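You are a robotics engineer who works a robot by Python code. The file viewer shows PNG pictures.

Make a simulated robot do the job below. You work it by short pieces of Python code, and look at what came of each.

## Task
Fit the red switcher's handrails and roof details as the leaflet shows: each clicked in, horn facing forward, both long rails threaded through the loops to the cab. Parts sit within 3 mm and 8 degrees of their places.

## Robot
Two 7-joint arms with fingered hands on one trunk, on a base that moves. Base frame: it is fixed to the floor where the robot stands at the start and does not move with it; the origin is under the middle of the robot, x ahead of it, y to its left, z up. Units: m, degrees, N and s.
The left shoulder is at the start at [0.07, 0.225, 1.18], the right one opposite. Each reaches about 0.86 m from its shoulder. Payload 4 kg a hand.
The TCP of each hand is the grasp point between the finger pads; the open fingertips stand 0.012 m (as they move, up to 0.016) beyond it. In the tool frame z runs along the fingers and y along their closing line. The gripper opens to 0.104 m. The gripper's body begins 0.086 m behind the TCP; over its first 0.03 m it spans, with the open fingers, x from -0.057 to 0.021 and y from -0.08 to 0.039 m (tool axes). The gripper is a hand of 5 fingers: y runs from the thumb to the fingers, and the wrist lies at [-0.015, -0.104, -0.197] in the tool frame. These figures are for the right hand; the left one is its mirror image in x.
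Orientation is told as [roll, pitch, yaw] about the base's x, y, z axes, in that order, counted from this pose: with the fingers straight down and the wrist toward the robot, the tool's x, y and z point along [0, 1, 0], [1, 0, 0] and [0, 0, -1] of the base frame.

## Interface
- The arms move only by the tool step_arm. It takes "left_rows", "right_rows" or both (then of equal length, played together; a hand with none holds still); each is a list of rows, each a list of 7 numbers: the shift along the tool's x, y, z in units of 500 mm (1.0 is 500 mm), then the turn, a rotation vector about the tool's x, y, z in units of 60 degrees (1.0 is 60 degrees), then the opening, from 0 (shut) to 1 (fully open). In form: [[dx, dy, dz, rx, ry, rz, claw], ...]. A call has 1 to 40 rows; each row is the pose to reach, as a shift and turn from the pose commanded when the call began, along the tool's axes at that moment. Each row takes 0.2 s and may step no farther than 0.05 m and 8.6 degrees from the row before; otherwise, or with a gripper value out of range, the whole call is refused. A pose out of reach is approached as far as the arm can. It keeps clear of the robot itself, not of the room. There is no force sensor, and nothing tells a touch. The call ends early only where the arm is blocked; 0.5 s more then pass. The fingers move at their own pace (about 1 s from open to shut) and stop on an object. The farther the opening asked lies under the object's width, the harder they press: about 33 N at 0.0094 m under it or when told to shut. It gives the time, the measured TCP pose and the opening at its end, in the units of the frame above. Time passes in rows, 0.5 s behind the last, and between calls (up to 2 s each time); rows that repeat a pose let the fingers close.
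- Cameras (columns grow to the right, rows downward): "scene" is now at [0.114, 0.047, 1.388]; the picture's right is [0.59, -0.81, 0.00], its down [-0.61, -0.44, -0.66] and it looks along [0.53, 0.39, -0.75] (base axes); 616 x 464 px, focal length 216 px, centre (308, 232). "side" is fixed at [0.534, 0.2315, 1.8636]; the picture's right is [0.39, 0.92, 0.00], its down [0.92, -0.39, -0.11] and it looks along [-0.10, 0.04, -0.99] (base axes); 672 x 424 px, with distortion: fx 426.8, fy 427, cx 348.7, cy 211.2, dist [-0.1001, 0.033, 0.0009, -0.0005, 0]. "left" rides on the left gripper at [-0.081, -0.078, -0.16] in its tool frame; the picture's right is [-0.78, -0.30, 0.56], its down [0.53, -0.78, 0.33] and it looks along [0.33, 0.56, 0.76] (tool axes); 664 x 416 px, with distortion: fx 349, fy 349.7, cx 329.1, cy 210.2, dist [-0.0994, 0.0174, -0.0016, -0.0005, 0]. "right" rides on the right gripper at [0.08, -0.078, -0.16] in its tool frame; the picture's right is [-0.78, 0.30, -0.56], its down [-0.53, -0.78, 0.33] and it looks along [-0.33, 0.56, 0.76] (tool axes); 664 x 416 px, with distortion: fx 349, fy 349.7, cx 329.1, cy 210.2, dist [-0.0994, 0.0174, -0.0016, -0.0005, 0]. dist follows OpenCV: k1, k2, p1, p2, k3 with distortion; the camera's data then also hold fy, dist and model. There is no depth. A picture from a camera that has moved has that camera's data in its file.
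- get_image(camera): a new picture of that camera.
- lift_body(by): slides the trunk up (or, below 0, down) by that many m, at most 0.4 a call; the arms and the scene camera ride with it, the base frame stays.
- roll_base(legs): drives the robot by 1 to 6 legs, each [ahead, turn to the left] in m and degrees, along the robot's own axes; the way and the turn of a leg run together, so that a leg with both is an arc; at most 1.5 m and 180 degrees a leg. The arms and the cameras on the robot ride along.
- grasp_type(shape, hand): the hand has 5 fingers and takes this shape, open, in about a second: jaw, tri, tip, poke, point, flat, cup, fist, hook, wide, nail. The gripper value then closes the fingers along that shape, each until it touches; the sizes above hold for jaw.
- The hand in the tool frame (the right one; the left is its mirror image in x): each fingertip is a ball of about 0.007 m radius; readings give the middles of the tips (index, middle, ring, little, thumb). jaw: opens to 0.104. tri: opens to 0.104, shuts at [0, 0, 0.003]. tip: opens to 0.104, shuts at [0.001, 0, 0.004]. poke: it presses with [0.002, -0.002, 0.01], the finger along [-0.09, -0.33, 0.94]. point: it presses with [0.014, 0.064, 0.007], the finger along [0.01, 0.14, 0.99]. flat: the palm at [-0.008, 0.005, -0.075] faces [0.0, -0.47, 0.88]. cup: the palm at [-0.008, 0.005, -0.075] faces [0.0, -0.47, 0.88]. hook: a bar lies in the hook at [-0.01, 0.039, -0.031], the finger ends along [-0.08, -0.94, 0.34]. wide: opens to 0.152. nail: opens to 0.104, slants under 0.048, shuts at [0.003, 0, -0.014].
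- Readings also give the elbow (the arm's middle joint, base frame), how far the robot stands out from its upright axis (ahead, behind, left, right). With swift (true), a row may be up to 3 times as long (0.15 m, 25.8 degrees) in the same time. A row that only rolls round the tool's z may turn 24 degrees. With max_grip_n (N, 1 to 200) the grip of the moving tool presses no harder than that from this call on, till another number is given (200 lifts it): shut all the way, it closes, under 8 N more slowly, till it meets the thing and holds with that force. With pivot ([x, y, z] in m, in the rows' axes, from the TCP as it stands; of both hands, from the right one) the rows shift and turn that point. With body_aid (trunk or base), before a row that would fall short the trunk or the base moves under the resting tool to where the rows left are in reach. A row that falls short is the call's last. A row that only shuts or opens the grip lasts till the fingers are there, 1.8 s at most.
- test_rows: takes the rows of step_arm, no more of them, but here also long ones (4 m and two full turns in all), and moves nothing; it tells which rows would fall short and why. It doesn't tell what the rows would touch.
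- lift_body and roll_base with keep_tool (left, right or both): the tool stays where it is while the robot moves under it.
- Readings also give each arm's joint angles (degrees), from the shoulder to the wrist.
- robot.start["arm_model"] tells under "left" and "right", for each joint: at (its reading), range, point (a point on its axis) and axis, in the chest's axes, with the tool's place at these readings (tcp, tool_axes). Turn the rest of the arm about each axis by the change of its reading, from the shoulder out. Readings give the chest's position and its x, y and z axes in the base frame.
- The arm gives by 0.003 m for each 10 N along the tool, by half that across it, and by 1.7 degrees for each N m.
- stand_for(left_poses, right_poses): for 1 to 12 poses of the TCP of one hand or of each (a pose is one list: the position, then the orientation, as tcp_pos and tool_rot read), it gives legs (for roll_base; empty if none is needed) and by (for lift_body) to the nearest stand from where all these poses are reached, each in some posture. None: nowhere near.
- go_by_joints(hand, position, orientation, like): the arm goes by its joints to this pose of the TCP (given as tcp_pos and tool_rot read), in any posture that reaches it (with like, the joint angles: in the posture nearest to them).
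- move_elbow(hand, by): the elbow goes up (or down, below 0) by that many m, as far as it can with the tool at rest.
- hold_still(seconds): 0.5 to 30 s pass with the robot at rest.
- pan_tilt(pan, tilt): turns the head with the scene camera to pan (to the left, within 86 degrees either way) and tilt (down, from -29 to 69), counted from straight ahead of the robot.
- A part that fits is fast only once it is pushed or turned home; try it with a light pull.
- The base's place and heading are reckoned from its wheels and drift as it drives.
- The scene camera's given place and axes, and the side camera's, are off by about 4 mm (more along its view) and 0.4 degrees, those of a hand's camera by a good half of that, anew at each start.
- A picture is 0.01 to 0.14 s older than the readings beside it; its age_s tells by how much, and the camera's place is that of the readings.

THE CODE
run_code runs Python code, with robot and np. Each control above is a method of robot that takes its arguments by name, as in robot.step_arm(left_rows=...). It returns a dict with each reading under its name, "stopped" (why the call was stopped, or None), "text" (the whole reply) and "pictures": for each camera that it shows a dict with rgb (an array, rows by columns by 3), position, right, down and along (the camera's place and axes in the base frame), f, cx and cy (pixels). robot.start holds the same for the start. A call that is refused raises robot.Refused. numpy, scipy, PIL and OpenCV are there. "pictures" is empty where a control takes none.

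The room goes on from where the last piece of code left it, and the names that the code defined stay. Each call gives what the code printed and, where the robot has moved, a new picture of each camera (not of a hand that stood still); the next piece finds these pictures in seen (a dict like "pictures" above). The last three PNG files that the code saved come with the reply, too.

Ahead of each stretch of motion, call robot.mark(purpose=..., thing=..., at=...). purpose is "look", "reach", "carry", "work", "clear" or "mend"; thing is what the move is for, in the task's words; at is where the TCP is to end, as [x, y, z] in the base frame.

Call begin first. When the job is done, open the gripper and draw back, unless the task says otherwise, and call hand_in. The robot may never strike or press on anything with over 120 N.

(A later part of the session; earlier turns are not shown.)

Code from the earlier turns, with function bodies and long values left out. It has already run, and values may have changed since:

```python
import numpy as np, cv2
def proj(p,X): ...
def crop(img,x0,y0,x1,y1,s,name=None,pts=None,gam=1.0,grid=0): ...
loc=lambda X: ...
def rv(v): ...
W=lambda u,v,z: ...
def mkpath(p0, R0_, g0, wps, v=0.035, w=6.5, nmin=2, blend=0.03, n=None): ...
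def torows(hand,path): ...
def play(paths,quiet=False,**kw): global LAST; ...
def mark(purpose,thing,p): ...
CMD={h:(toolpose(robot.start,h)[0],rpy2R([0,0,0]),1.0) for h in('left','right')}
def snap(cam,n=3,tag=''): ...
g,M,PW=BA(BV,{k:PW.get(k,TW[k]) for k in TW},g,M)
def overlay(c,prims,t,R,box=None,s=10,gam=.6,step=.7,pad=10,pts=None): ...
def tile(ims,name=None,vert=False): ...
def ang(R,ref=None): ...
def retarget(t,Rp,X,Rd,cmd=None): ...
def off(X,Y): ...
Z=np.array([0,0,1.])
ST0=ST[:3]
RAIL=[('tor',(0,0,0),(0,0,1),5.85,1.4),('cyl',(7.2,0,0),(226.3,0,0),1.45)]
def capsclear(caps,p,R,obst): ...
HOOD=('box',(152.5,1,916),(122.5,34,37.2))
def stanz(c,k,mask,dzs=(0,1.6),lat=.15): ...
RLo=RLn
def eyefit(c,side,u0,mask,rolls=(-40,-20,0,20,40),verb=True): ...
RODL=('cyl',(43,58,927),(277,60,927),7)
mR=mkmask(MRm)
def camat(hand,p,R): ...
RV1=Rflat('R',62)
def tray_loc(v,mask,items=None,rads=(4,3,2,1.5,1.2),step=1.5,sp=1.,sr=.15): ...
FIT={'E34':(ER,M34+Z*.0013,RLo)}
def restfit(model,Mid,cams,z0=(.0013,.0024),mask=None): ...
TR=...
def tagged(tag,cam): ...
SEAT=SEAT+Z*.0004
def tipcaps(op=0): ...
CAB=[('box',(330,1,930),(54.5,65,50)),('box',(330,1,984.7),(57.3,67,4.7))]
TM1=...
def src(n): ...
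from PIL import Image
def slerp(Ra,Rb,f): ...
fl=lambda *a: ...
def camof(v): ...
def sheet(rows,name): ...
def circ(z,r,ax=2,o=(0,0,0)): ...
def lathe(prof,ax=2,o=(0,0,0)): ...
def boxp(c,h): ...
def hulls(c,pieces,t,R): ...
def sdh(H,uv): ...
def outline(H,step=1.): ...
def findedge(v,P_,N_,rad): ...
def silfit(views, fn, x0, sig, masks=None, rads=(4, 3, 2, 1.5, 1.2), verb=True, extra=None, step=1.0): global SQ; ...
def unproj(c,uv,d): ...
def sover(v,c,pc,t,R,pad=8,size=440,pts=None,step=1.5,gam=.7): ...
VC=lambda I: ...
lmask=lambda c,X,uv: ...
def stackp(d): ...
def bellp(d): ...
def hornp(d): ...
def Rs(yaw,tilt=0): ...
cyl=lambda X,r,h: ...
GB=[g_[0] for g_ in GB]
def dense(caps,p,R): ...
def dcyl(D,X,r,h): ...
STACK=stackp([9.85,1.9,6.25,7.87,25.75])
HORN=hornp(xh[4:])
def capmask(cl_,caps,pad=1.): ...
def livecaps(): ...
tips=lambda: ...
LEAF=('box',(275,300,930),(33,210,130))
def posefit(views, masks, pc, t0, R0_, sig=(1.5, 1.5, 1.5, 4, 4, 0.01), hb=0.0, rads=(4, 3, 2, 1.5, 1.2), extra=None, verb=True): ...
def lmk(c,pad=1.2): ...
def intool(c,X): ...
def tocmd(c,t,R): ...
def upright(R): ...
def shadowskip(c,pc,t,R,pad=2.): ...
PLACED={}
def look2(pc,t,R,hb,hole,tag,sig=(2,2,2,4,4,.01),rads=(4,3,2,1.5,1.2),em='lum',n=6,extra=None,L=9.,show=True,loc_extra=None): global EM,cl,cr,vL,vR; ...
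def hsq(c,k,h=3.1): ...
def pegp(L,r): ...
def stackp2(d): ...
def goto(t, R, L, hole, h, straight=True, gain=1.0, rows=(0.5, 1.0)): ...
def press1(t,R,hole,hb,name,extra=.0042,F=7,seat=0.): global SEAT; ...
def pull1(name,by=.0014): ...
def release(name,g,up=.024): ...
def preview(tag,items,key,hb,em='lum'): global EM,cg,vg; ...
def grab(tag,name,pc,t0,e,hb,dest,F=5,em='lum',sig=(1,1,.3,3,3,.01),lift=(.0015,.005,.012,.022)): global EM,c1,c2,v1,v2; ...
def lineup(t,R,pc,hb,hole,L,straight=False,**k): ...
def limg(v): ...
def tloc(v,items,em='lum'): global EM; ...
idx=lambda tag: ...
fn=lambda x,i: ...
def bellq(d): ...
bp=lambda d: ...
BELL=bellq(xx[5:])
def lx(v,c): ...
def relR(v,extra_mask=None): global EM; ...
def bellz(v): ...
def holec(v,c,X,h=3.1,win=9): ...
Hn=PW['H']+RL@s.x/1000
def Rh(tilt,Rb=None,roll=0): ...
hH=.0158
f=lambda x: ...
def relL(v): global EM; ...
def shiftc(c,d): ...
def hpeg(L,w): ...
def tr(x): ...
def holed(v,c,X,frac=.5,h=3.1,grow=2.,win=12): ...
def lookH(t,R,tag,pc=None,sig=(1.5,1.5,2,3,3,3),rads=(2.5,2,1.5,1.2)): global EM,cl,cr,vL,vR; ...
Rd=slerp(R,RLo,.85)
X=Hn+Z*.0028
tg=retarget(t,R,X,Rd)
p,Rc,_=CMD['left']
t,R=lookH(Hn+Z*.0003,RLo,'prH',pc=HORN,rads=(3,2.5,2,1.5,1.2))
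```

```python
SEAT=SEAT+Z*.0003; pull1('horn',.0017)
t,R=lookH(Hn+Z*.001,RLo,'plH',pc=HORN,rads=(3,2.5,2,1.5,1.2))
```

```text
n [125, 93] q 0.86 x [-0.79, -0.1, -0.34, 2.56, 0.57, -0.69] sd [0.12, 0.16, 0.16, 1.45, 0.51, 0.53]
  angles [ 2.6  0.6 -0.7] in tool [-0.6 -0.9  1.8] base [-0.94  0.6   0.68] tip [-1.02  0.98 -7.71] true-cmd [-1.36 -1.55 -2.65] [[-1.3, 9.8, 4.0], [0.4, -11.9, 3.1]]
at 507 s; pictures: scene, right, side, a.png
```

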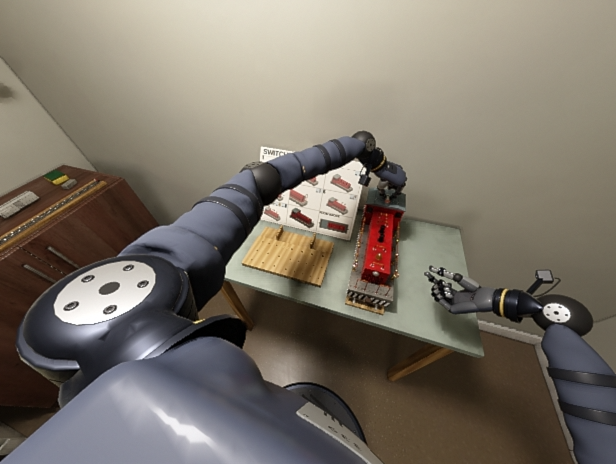

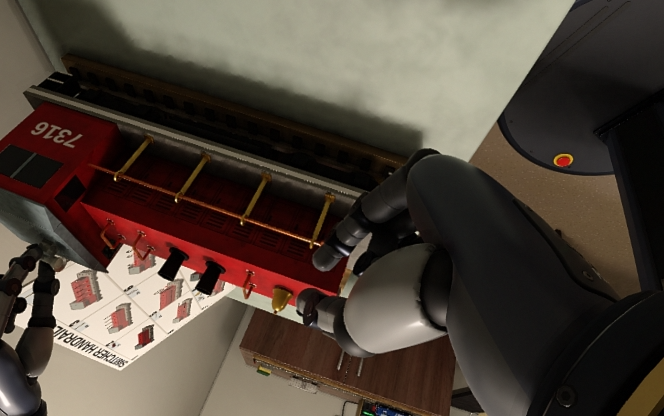

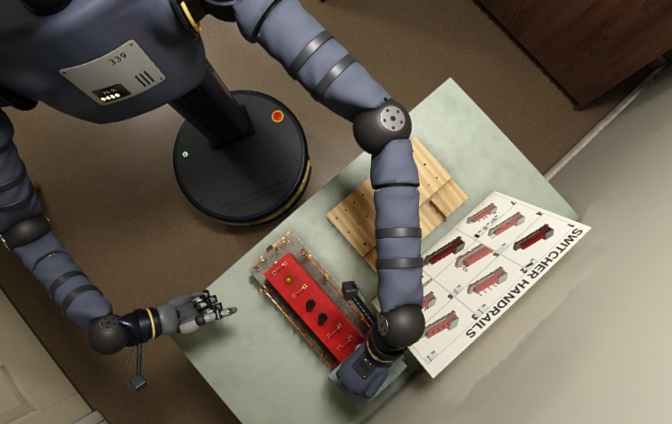

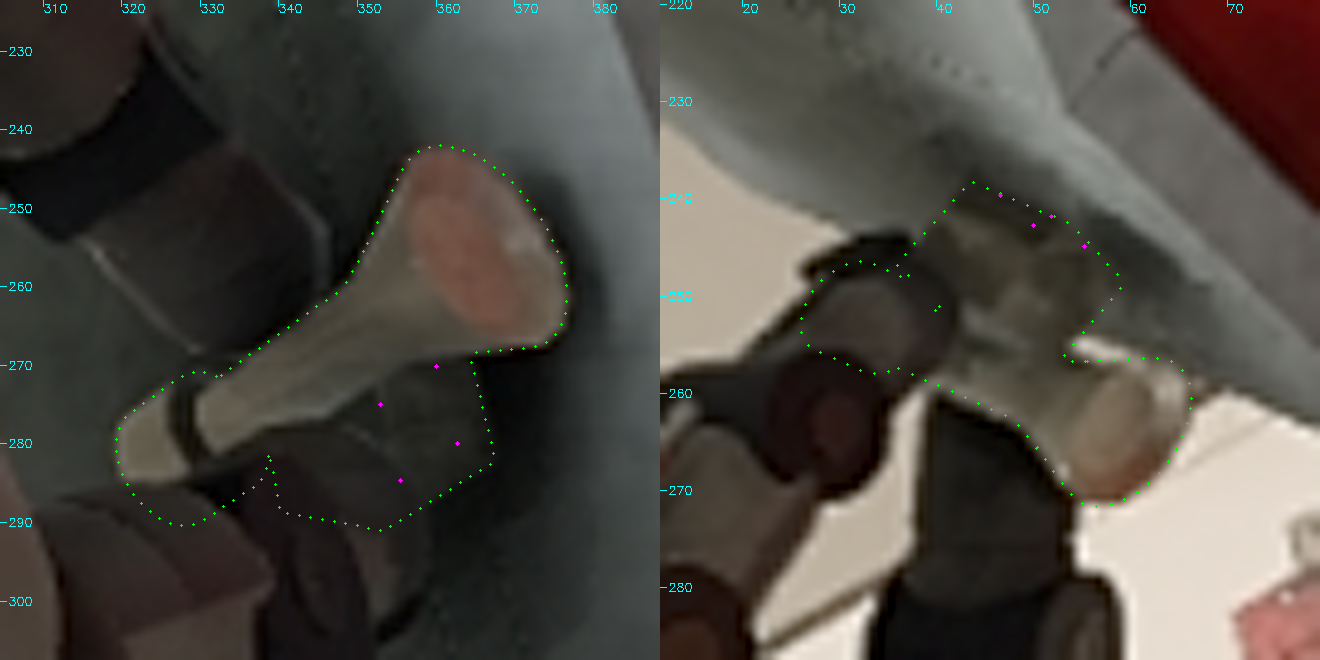

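```python
PLACED['H']=(HORN,Hn+Z*.0005,RLo)
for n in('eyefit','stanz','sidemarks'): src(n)
KP={'eyeL':W(48,58,927),'eyeR':W(49,-60,927),'L1':PW['L1'],'L4':PW['L4'],'R1':PW['R1'],'R4':PW['R4'],'E1':PW['E1'],'E4':PW['E4'],'H':Hn,'B':PW['B']}
def seeit(hand,P_,Rr):
    c_=camat(hand,P_,Rr); uv=proj(c_,list(KP.values())); mk=(TM1 if hand=='left' else mR)(uv)
    print(hand,(loc(P_)*1000).round(0),{k:(None if mk[i] else tuple(uv[i].round(0).astype(int).tolist()),round(np.linalg.norm(X-c_['position'])*1000)) for i,(k,X) in enumerate(KP.items())})
for P_,Rr in((W(60,190,1000),Rh(15)),(W(120,180,990),Rh(15)),(W(100,170,985),Rs(-60,25)),(W(100,180,985),Rs(-40,30))): seeit('left',P_,Rr)
for P_ in(W(-50,-170,985),W(-30,-175,975)): seeit('right',P_,RV1)
```

```text
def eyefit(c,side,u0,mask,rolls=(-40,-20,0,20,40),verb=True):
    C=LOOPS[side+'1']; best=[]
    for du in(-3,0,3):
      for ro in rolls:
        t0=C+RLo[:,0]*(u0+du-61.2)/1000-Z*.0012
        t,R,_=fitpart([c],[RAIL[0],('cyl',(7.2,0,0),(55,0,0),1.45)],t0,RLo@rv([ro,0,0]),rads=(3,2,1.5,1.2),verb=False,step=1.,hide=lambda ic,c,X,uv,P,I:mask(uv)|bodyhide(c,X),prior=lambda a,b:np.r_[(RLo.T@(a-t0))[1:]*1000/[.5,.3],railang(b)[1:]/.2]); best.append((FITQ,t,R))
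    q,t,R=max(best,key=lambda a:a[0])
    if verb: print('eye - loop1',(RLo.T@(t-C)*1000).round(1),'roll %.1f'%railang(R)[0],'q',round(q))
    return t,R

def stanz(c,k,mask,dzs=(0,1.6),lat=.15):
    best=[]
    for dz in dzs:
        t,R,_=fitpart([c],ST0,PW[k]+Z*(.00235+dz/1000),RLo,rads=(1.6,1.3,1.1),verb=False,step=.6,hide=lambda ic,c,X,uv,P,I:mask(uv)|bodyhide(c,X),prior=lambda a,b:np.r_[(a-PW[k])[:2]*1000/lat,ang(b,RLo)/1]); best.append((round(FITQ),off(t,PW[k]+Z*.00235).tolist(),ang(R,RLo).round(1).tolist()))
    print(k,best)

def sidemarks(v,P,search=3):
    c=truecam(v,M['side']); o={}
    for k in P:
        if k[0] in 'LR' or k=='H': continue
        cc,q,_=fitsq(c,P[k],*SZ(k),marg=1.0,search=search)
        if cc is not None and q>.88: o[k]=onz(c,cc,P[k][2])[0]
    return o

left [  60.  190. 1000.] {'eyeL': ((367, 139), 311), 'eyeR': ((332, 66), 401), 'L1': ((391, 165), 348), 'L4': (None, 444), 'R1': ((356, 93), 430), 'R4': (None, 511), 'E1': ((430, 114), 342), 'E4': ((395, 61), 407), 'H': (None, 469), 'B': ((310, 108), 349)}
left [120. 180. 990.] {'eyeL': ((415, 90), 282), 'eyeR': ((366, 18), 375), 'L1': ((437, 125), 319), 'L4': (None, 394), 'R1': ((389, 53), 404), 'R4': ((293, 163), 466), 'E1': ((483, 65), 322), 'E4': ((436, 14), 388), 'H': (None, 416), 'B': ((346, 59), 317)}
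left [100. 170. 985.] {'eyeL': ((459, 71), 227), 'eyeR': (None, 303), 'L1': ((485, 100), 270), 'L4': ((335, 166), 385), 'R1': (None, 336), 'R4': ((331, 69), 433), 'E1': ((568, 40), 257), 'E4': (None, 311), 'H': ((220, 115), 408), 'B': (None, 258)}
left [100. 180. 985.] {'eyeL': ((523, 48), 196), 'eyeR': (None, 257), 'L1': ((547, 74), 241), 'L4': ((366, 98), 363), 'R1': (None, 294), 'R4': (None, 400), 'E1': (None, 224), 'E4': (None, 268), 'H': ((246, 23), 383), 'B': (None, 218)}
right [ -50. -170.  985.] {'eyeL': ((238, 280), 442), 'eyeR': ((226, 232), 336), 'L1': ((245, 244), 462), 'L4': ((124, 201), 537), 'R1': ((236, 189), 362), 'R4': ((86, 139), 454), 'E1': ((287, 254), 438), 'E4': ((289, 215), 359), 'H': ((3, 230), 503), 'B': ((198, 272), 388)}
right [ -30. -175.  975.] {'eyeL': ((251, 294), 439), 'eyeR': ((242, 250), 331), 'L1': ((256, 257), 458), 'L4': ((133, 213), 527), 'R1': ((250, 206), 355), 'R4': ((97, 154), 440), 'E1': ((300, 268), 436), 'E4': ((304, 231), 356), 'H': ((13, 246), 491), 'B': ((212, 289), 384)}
at 507 s; pictures: none, as the robot has not moved
```

```python
Rc=CMD['left'][1]; PL=W(85,200,1010); RLf=Rs(-62,22); PR=W(-45,-190,985)
st0=(SEAT+Z*.026,Rc,.17)
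pL=mkpath(*st0,[(W(245,40,1055),slerp(Rc,RLf,.25),.45),(PL,RLf,1.)],v=.035,blend=.04)
pR=mkpath(*CMD['right'],[(PR,RV1,1.)],n=len(pL))
print(len(pL),len(pR)); OB=fl(HOOD,RODL,CAB,GB,TR[0],LEAF,('cyl',(181.7,0,953),(181.7,0,972),9),('cyl',(280,0,1004),(311,0,1004),8))
cl_=np.min([capsclear(tipcaps(g_*52),a,b,OB) for a,b,g_ in pL],0).round(0); print(cl_)
tx=robot.test_rows(left_rows=torows('left',[st0]+pL),right_rows=torows('right',[CMD['right']]+pR))['text']; print(tx[:120])
if cl_.min()>6 and tx.startswith('every'):
    release('horn',.17,up=.026); print(tips())
    mark('clear','both hands back from the locomotive',PL); play({'left':pL,'right':pR},quiet=True)
    fL=snap('left',12,'final'); fR=snap('right',12,'final'); fS=snap('side',8,'final'); fC=snap('scene',6,'final')
    Image.fromarray(fL['rgb'].astype(np.uint8)).resize((1494,936),Image.LANCZOS).save('a.png'); Image.fromarray(fR['rgb'].astype(np.uint8)).resize((1494,936),Image.LANCZOS).save('b.png')
    Image.fromarray(fS['rgb'][200:424,220:460].astype(np.uint8)).resize((1080,1008),Image.LANCZOS).save('c.png')
```

```text
13 13
[ 74.  89.  44.  35.  99.  75.  62.  66. 177.   6.  54.  17.]
every row is in reach
left fingertips at the last pose, as now bent (base frame): [[0.478, 0.288, 1.006], [0.46, 0.284,
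at 507 s; pictures: scene, side
```

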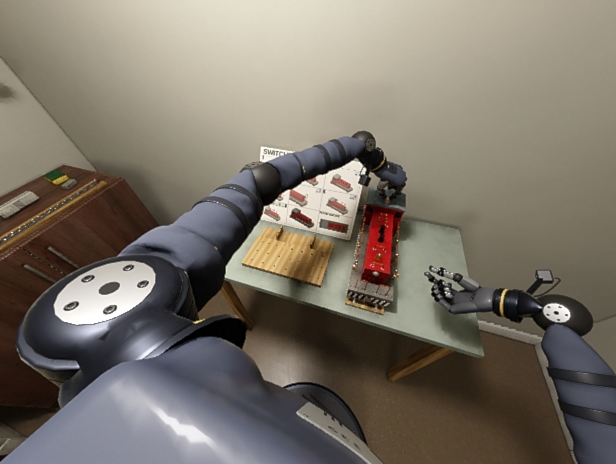

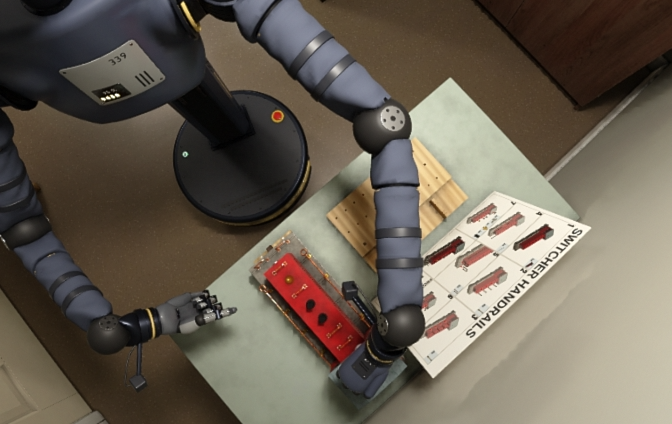

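```python
pL=mkpath(*st0,[(W(222,25,1055),slerp(Rc,RLf,.25),.25),(PL,RLf,1.)],v=.035,blend=.04)
pR=mkpath(*CMD['right'],[(PR,RV1,1.)],n=len(pL))
cl_=np.min([capsclear(tipcaps(g_*52),a,b,OB) for a,b,g_ in pL],0).round(0); print(cl_)
tx=robot.test_rows(left_rows=torows('left',[st0]+pL),right_rows=torows('right',[CMD['right']]+pR))['text']; print(tx[:22])
if cl_.min()>12 and tx.startswith('every'):
    release('horn',.17,up=.026); print(tips())
    mark('clear','both hands back from the locomotive',PL); play({'left':pL,'right':pR},quiet=True)
    fL=snap('left',12,'final'); fR=snap('right',12,'final'); fS=snap('side',8,'final'); fC=snap('scene',6,'final')
    Image.fromarray(fL['rgb'].astype(np.uint8)).resize((1494,936),Image.LANCZOS).save('a.png'); Image.fromarray(fR['rgb'].astype(np.uint8)).resize((1494,936),Image.LANCZOS).save('b.png')
    Image.fromarray(fS['rgb'][200:424,220:460].astype(np.uint8)).resize((1080,1008),Image.LANCZOS).save('c.png')
```

```text
[ 73.  88.  44.  35.  96.  71.  67.  64. 177.  33.  55.  17.]
every row is in reach

[[-0.7, 16.0, 3.8], [-0.6, -17.5, 2.9]]
at 526 s; pictures: scene, right, left, side, a.png, b.png, c.png
```

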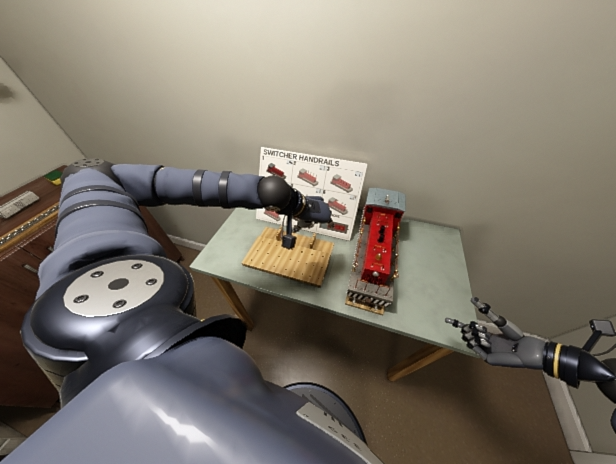

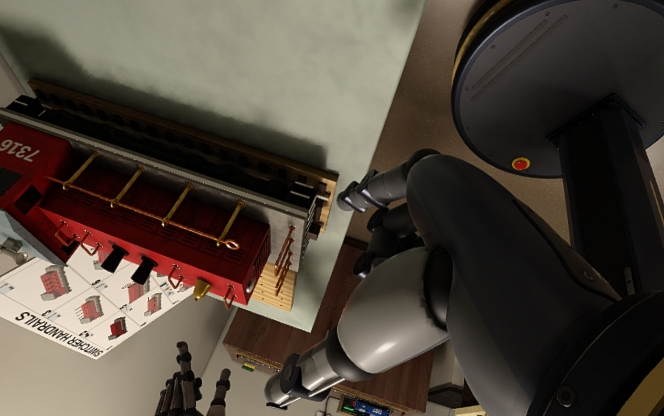

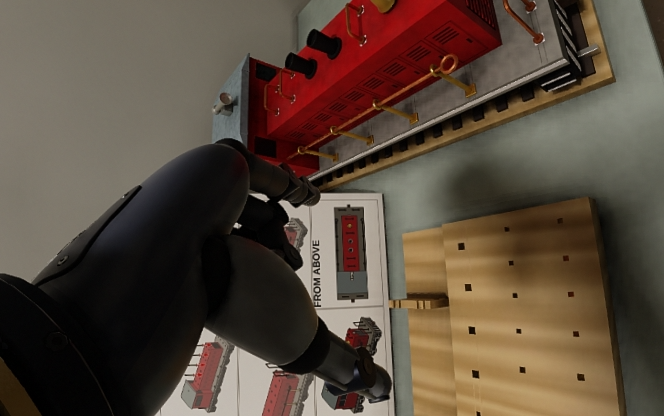

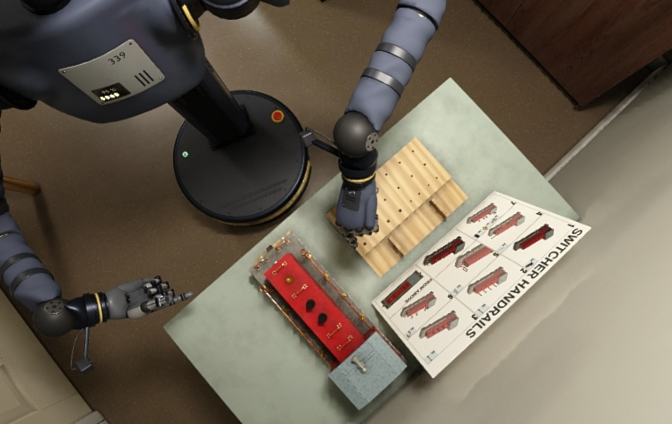

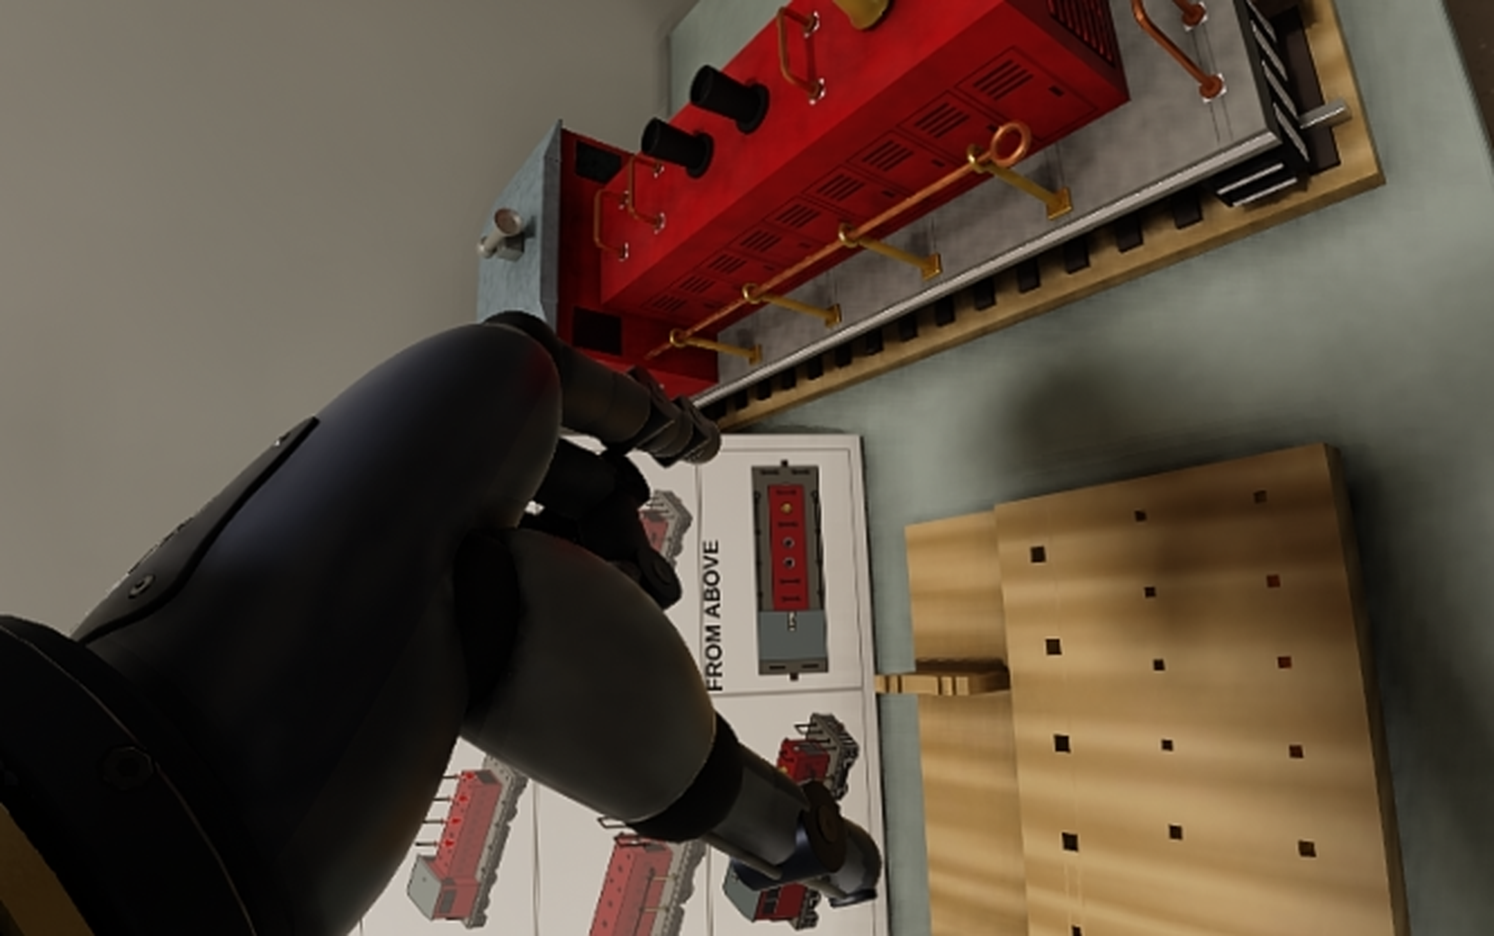

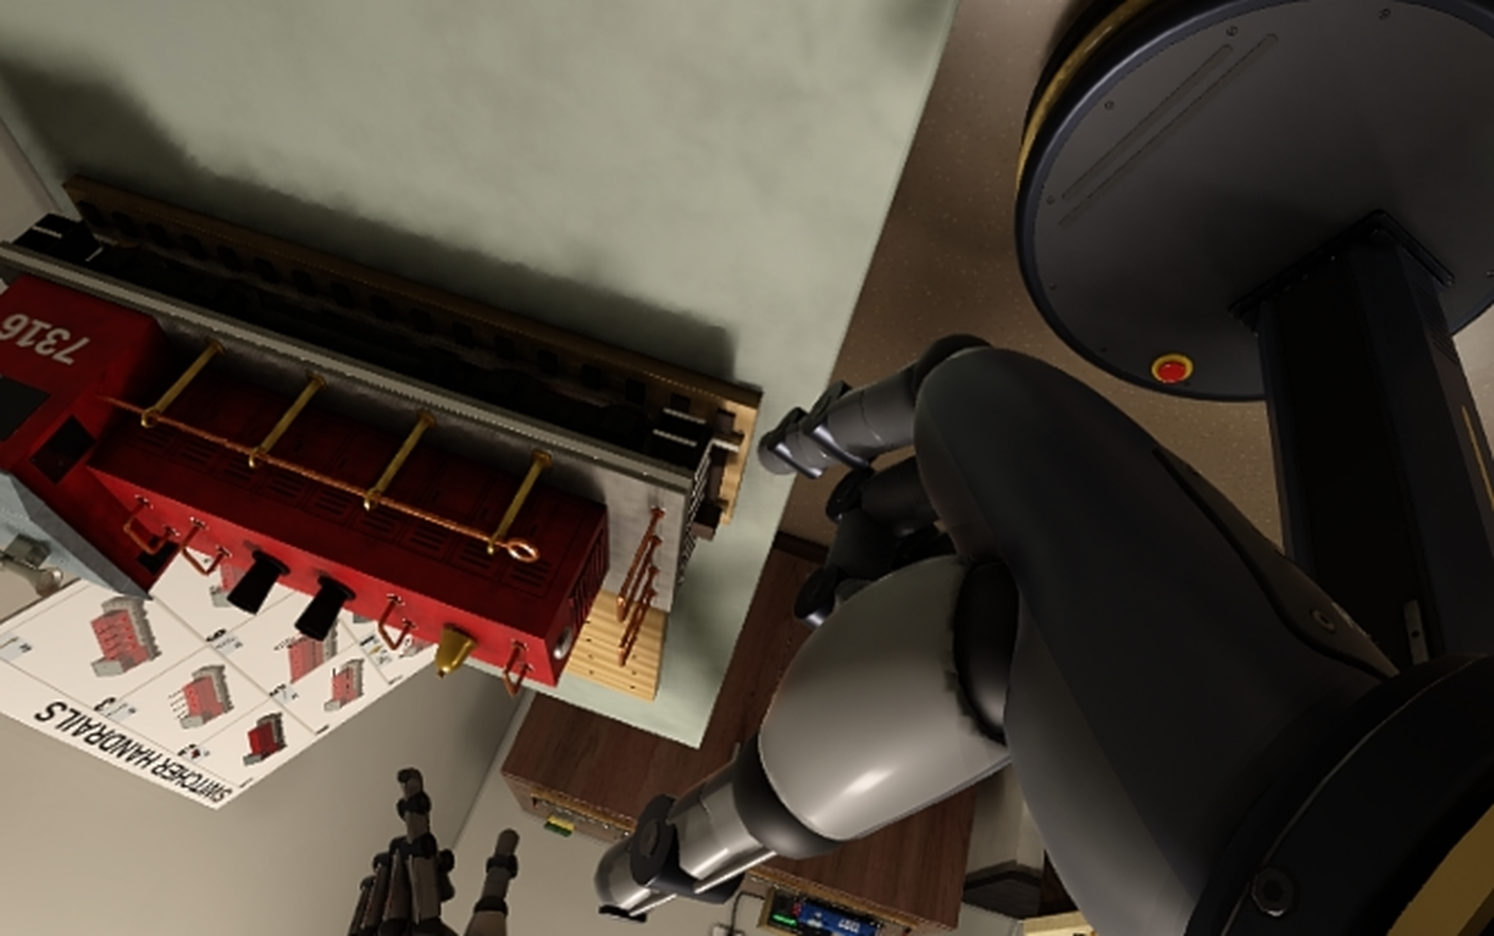

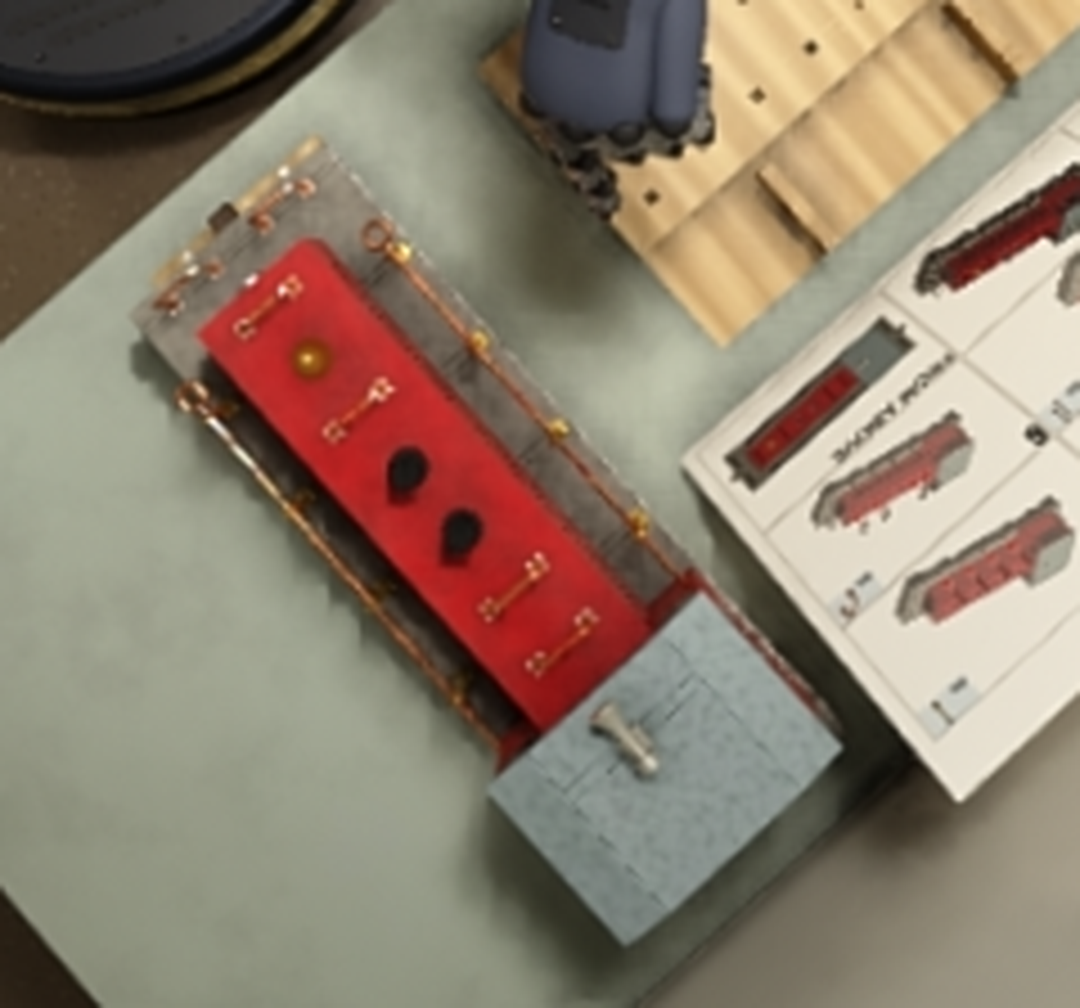

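```python
no=lambda uv:np.zeros(len(uv),bool)
itemsL=[(ST0,PW[k]+Z*.00235,RLo) for k in('L1','L2','L3','L4')]+[FIT[k] for k in('G2','G3','G4','E12')]
itemsR=[(ST0,PW[k]+Z*.00235,RLo) for k in('R1','R2','R3','R4')]+[FIT[k] for k in('G1','G2','G3','G4','E34')]
cL=tray_loc(fL,no,items=itemsL,rads=(3,2,1.5,1.2)); cR=tray_loc(fR,no,items=itemsR,rads=(3,2,1.5,1.2))
for k in('L1','L2','L3','L4'): stanz(cL,k,no)
for k in('R1','R2','R3','R4'): stanz(cR,k,no)
print('left rail'); eL=eyefit(cL,'L',49.5,no); print('right rail'); eR=eyefit(cR,'R',49.,no)
for k,cs in(('G1',[cR]),('G2',[cL,cR]),('G3',[cL,cR]),('G4',[cL,cR]),('E12',[cL]),('E34',[cR])):
    m_,a_,b_=FIT[k]; Mx=(PW[k+'a']+PW[k+'b'])/2 if k[0]=='G' else (PW['E'+k[1]]+PW['E'+k[2]])/2; print(k); restfit(m_,Mx,cs)
EM='lum'
for k,pc,sg in(('S1',STACK,.01),('S2',STACK,.01),('B',BELL,.01),('H',HORN,4)):
    EM='lum' if k[0]=='S' else 'mix'; vs=[(fL,cL),(fR,cR)]
    t_,R_=posefit(vs,[None,None],pc,PW[k]+Z*.0004,RLo,sig=(1.5,1.5,1.5,3,3,sg),rads=(2.5,2,1.5,1.2),verb=False); print(k,off(t_,PW[k]),ang(R_,RLo).round(1),round(SQ,2))
RM=[RAIL[0],('cyl',(7.2,0,0),(55,0,0),1.45)]
tile([overlay(cL,RM,*eL,box=(425,48,470,85),s=14,step=2),overlay(cR,RM,*eR,box=(208,222,253,259),s=14,step=2)],'a.png')
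tile([crop(fL['rgb'],275,130,325,175,13,gam=.6),crop(fR['rgb'],30,160,85,205,13,gam=.6)],'b.png')
```

```text
edges 645 rms 0.67 d [ 0.87 -0.51  0.32  0.1  -0.05 -0.05] true-cmd [-0.34 -0.29 -0.59]
edges 773 rms 0.73 d [ 0.51 -0.16  0.43 -0.09 -0.11 -0.18] true-cmd [-0.35 -0.2   0.07]
L1 [(148, [-0.06, -0.07, 0.06], [-0.4, 0.1, -1.7]), (146, [-0.06, -0.07, 0.08], [-0.4, 0.1, -1.7])]
L2 [(154, [-0.11, -0.09, -0.36], [-0.2, 0.4, -0.7]), (153, [-0.1, -0.08, -0.34], [-0.2, 0.4, -0.5])]
L3 [(155, [-0.08, -0.08, -0.56], [0.0, 0.7, -0.1]), (156, [-0.08, -0.07, -0.55], [0.1, 0.8, -0.2])]
L4 [(159, [-0.1, -0.15, -0.63], [0.1, 1.0, -0.5]), (159, [-0.07, -0.12, -0.48], [0.1, 0.8, -0.5])]
R1 [(129, [0.04, -0.05, -0.36], [-0.4, 0.4, 0.6]), (128, [0.05, -0.05, -0.33], [-0.6, 0.4, 0.9])]
R2 [(135, [-0.09, -0.01, -0.27], [-0.2, 0.7, 0.8]), (131, [-0.08, -0.01, -0.19], [-0.2, 0.6, 1.2])]
R3 [(118, [-0.05, -0.03, -0.49], [-0.9, 0.6, 1.6]), (104, [0.15, -0.1, 2.05], [0.6, -1.6, -1.2])]
R4 [(122, [-0.13, 0.03, -0.63], [-1.3, 1.4, 1.1]), (105, [0.04, -0.04, 2.24], [-1.1, -0.4, -0.3])]
left rail
eye - loop1 [-11.5   0.5  -1.4] roll -0.2 q 84
right rail
eye - loop1 [-12.1   0.6  -0.8] roll 4.2 q 81
G1
  rest [-0.18  0.02  1.28] [-0.4  3.  -0.9] 111
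  rest [-0.19  0.02  1.43] [-0.4  2.7 -0.7] 113
G2
  rest [-0.16 -0.01  1.43] [-0.   0.5  0.2] 267
  rest [-0.15 -0.02  1.45] [-0.1  0.4  0.2] 268
G3
  rest [-0.24  0.05  1.46] [-0.   0.3 -0.5] 261
  rest [-0.24  0.04  1.48] [-0.1  0.2 -0.5] 262
G4
  rest [-0.27 -0.03  1.5 ] [ 0.2  3.  -0.3] 220
  rest [-0.26  0.    1.53] [ 0.1  3.4 -0.3] 220
E12
  rest [ 0.   -0.06  1.48] [-0.2 -0.2 -0.5] 147
  rest [-0.01 -0.05  1.5 ] [-0.  -0.1 -0.4] 149
E34
  rest [ 0.05 -0.01  1.51] [-1.   0.1 -0.1] 241
  rest [ 0.05 -0.01  1.51] [-1.   0.1 -0.1] 242
S1 [-0.33  0.03  0.27] [-0.3 -0.2  0. ] 0.92
S2 [-0.42 -0.08  0.29] [-0.3  0.3  0. ] 0.93
B [ 0.08 -0.1   0.7 ] [-1.6 -0.4  0. ] 0.89
H [-0.19 -0.25  0.19] [-1.4  0.6 -1.9] 0.83
at 526 s; pictures: a.png, b.png
```

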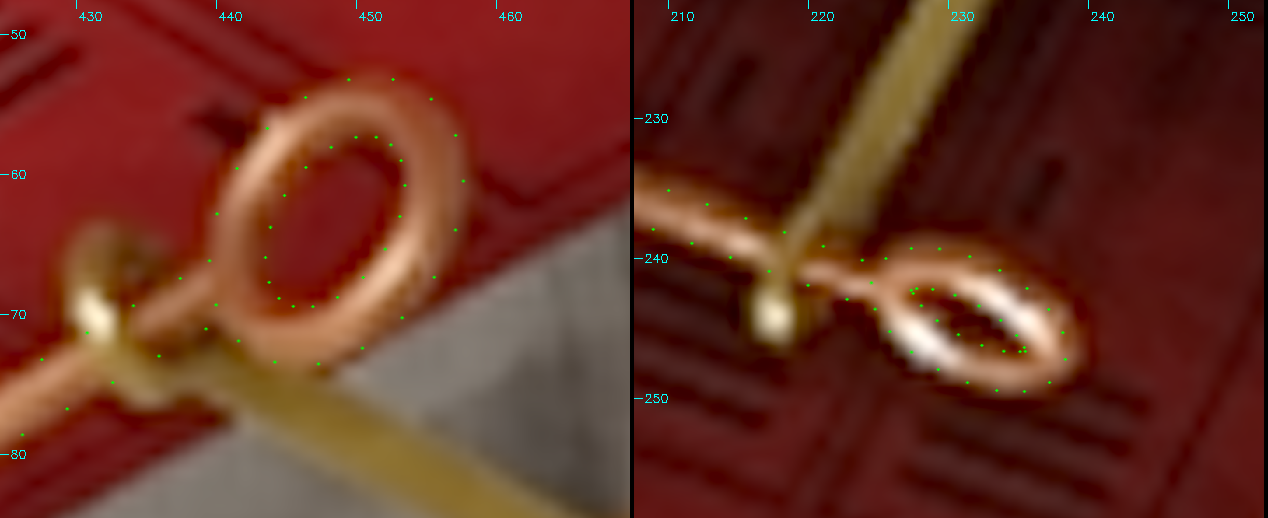

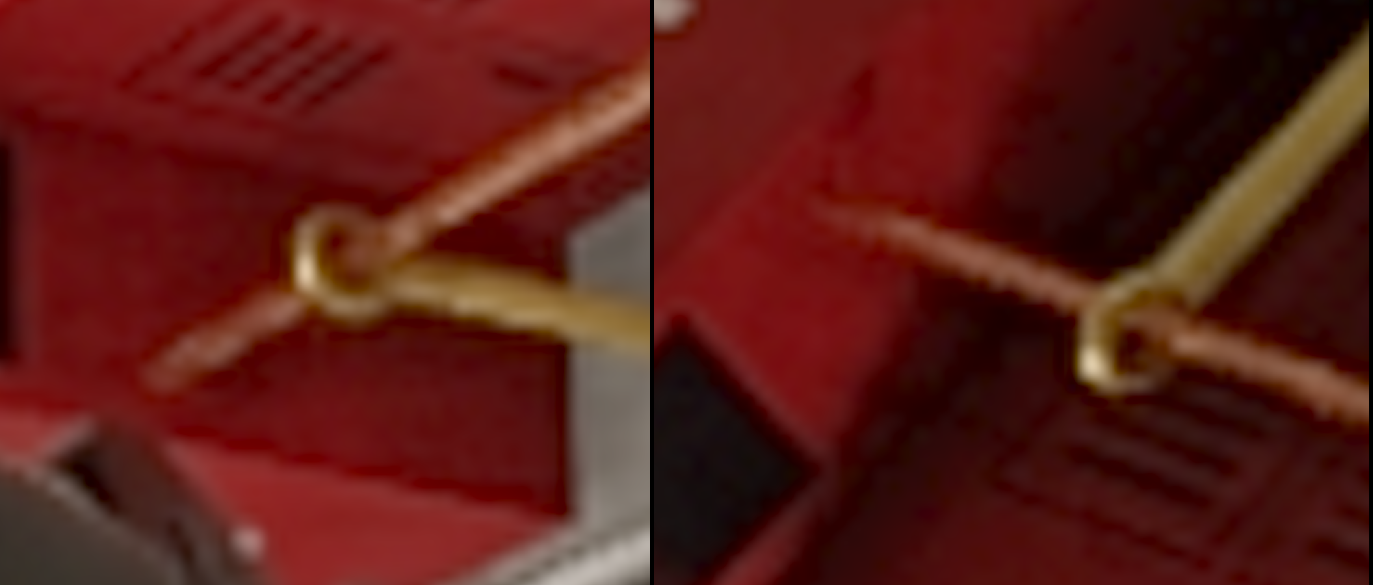

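```python
ims=[]
for tag in('chk','liftg2b','restL'):
    v=dict(tagged(tag,'left')); v.pop('c',None)
    try:
        c=tray_loc(v,TM1,items=[(ST0,PW[k]+Z*.00235,RLo) for k in('L1','L2','L3','L4')],rads=(3,2,1.5,1.2))
        for k in('L1','L2','L3','L4'):
            q=proj(c,[PW[k]])[0]
            if 10<q[0]<654 and 10<q[1]<406 and not TM1(q[None])[0]:
                stanz(c,k,TM1)
                if tag=='chk': ims.append(overlay(c,ST0,PW[k]+Z*.00235,RLo,box=(q[0]-18,q[1]-18,q[0]+18,q[1]+14),s=9,step=2))
    except Exception as ex_: print(tag,ex_)
tile(ims,'a.png')
tile([overlay(cL,ST0,PW[k]+Z*.00235,RLo,box=(q[0]-12,q[1]-12,q[0]+12,q[1]+12),s=13,step=2) for k in('L1','L2','L3','L4') for q in proj(cL,[PW[k]])],'b.png')
```

```text
edges 322 rms 0.77 d [ 2.12 -0.86 -0.13  0.14  0.02  0.13] true-cmd [ 0.81 -1.05 -0.31]
L1 [(118, [-0.26, 0.14, 0.17], [-0.5, -1.0, -0.6]), (89, [-0.17, 0.18, 1.4], [0.4, 0.4, -0.1])]
L2 [(116, [-0.19, -0.04, -0.05], [-0.5, -0.5, -0.3]), (82, [-0.19, 0.09, 1.12], [0.5, 1.1, -0.0])]
L3 [(119, [-0.19, -0.13, -0.11], [-0.5, 0.9, -0.1]), (117, [-0.04, 0.01, 0.24], [0.7, 3.4, -0.4])]
L4 [(134, [-0.15, -0.05, -0.01], [-0.3, 0.1, -0.3]), (131, [-0.02, 0.01, 0.2], [0.3, 1.5, -0.3])]
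edges 322 rms 0.77 d [ 2.08 -0.85 -0.11  0.14  0.03  0.13] true-cmd [ 0.77 -1.04 -0.29]
L1 [(117, [-0.27, 0.14, 0.17], [-0.5, -0.9, -0.6]), (89, [-0.18, 0.18, 1.4], [0.5, 0.4, -0.2])]
L2 [(115, [-0.18, -0.04, -0.06], [-0.5, -0.5, -0.4]), (82, [-0.2, 0.08, 1.12], [0.5, 1.0, -0.0])]
L3 [(120, [-0.19, -0.12, -0.09], [-0.4, 0.9, -0.2]), (119, [-0.03, 0.01, 0.24], [0.7, 3.2, -0.4])]
L4 [(135, [-0.16, -0.05, -0.0], [-0.3, 0.1, -0.4]), (130, [-0.0, 0.01, 0.21], [0.3, 1.5, -0.3])]
edges 330 rms 0.67 d [ 0.81 -1.85  0.13  0.02 -0.06 -0.08] true-cmd [ 0.41 -1.85  0.71]
L1 [(126, [-0.11, 0.09, 0.1], [0.2, 0.5, -1.7]), (109, [-0.01, 0.03, 0.35], [1.8, 1.2, -0.9])]
L2 [(144, [-0.12, 0.0, -0.09], [-0.3, -0.1, -0.5]), (127, [-0.09, -0.01, 0.22], [1.9, 2.2, 0.4])]
L3 [(144, [-0.1, -0.0, -0.04], [0.6, 1.1, 0.7]), (131, [0.01, -0.01, 1.04], [-0.6, -1.1, -0.4])]
L4 [(132, [-0.14, -0.03, 0.08], [-0.0, 0.7, -1.1]), (134, [-0.01, -0.03, 0.5], [-0.2, 0.1, -0.6])]
at 526 s; pictures: a.png, b.png
```

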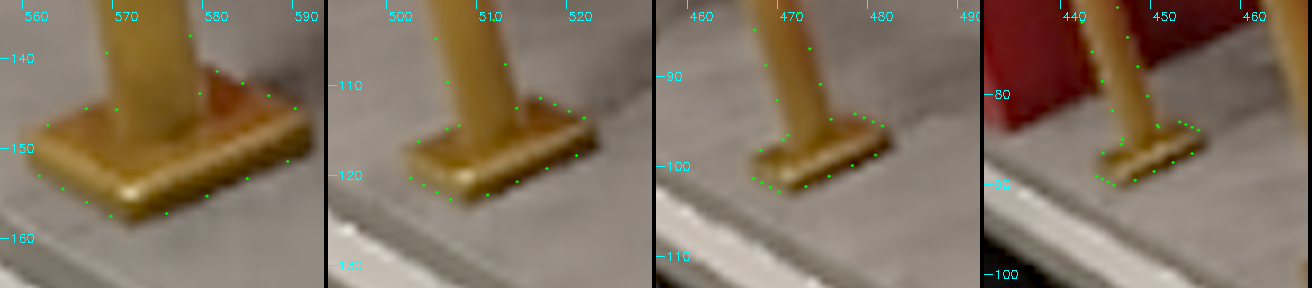

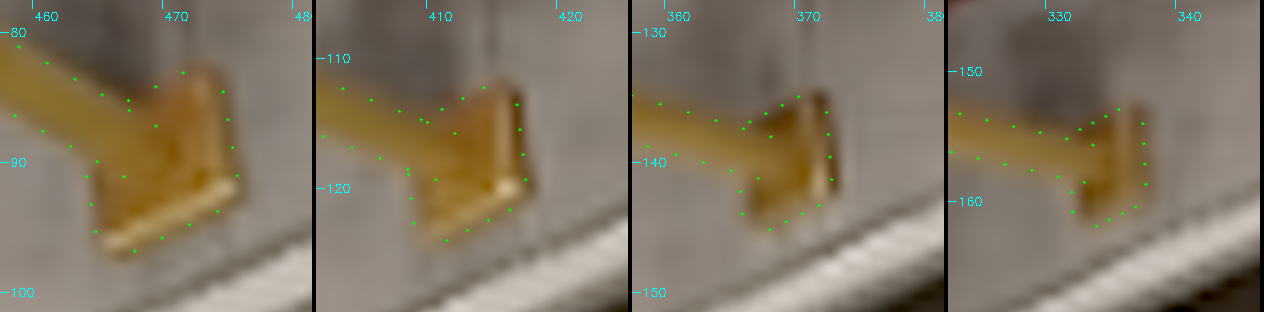

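Request:
hand_in()

```text
Handed in.
```

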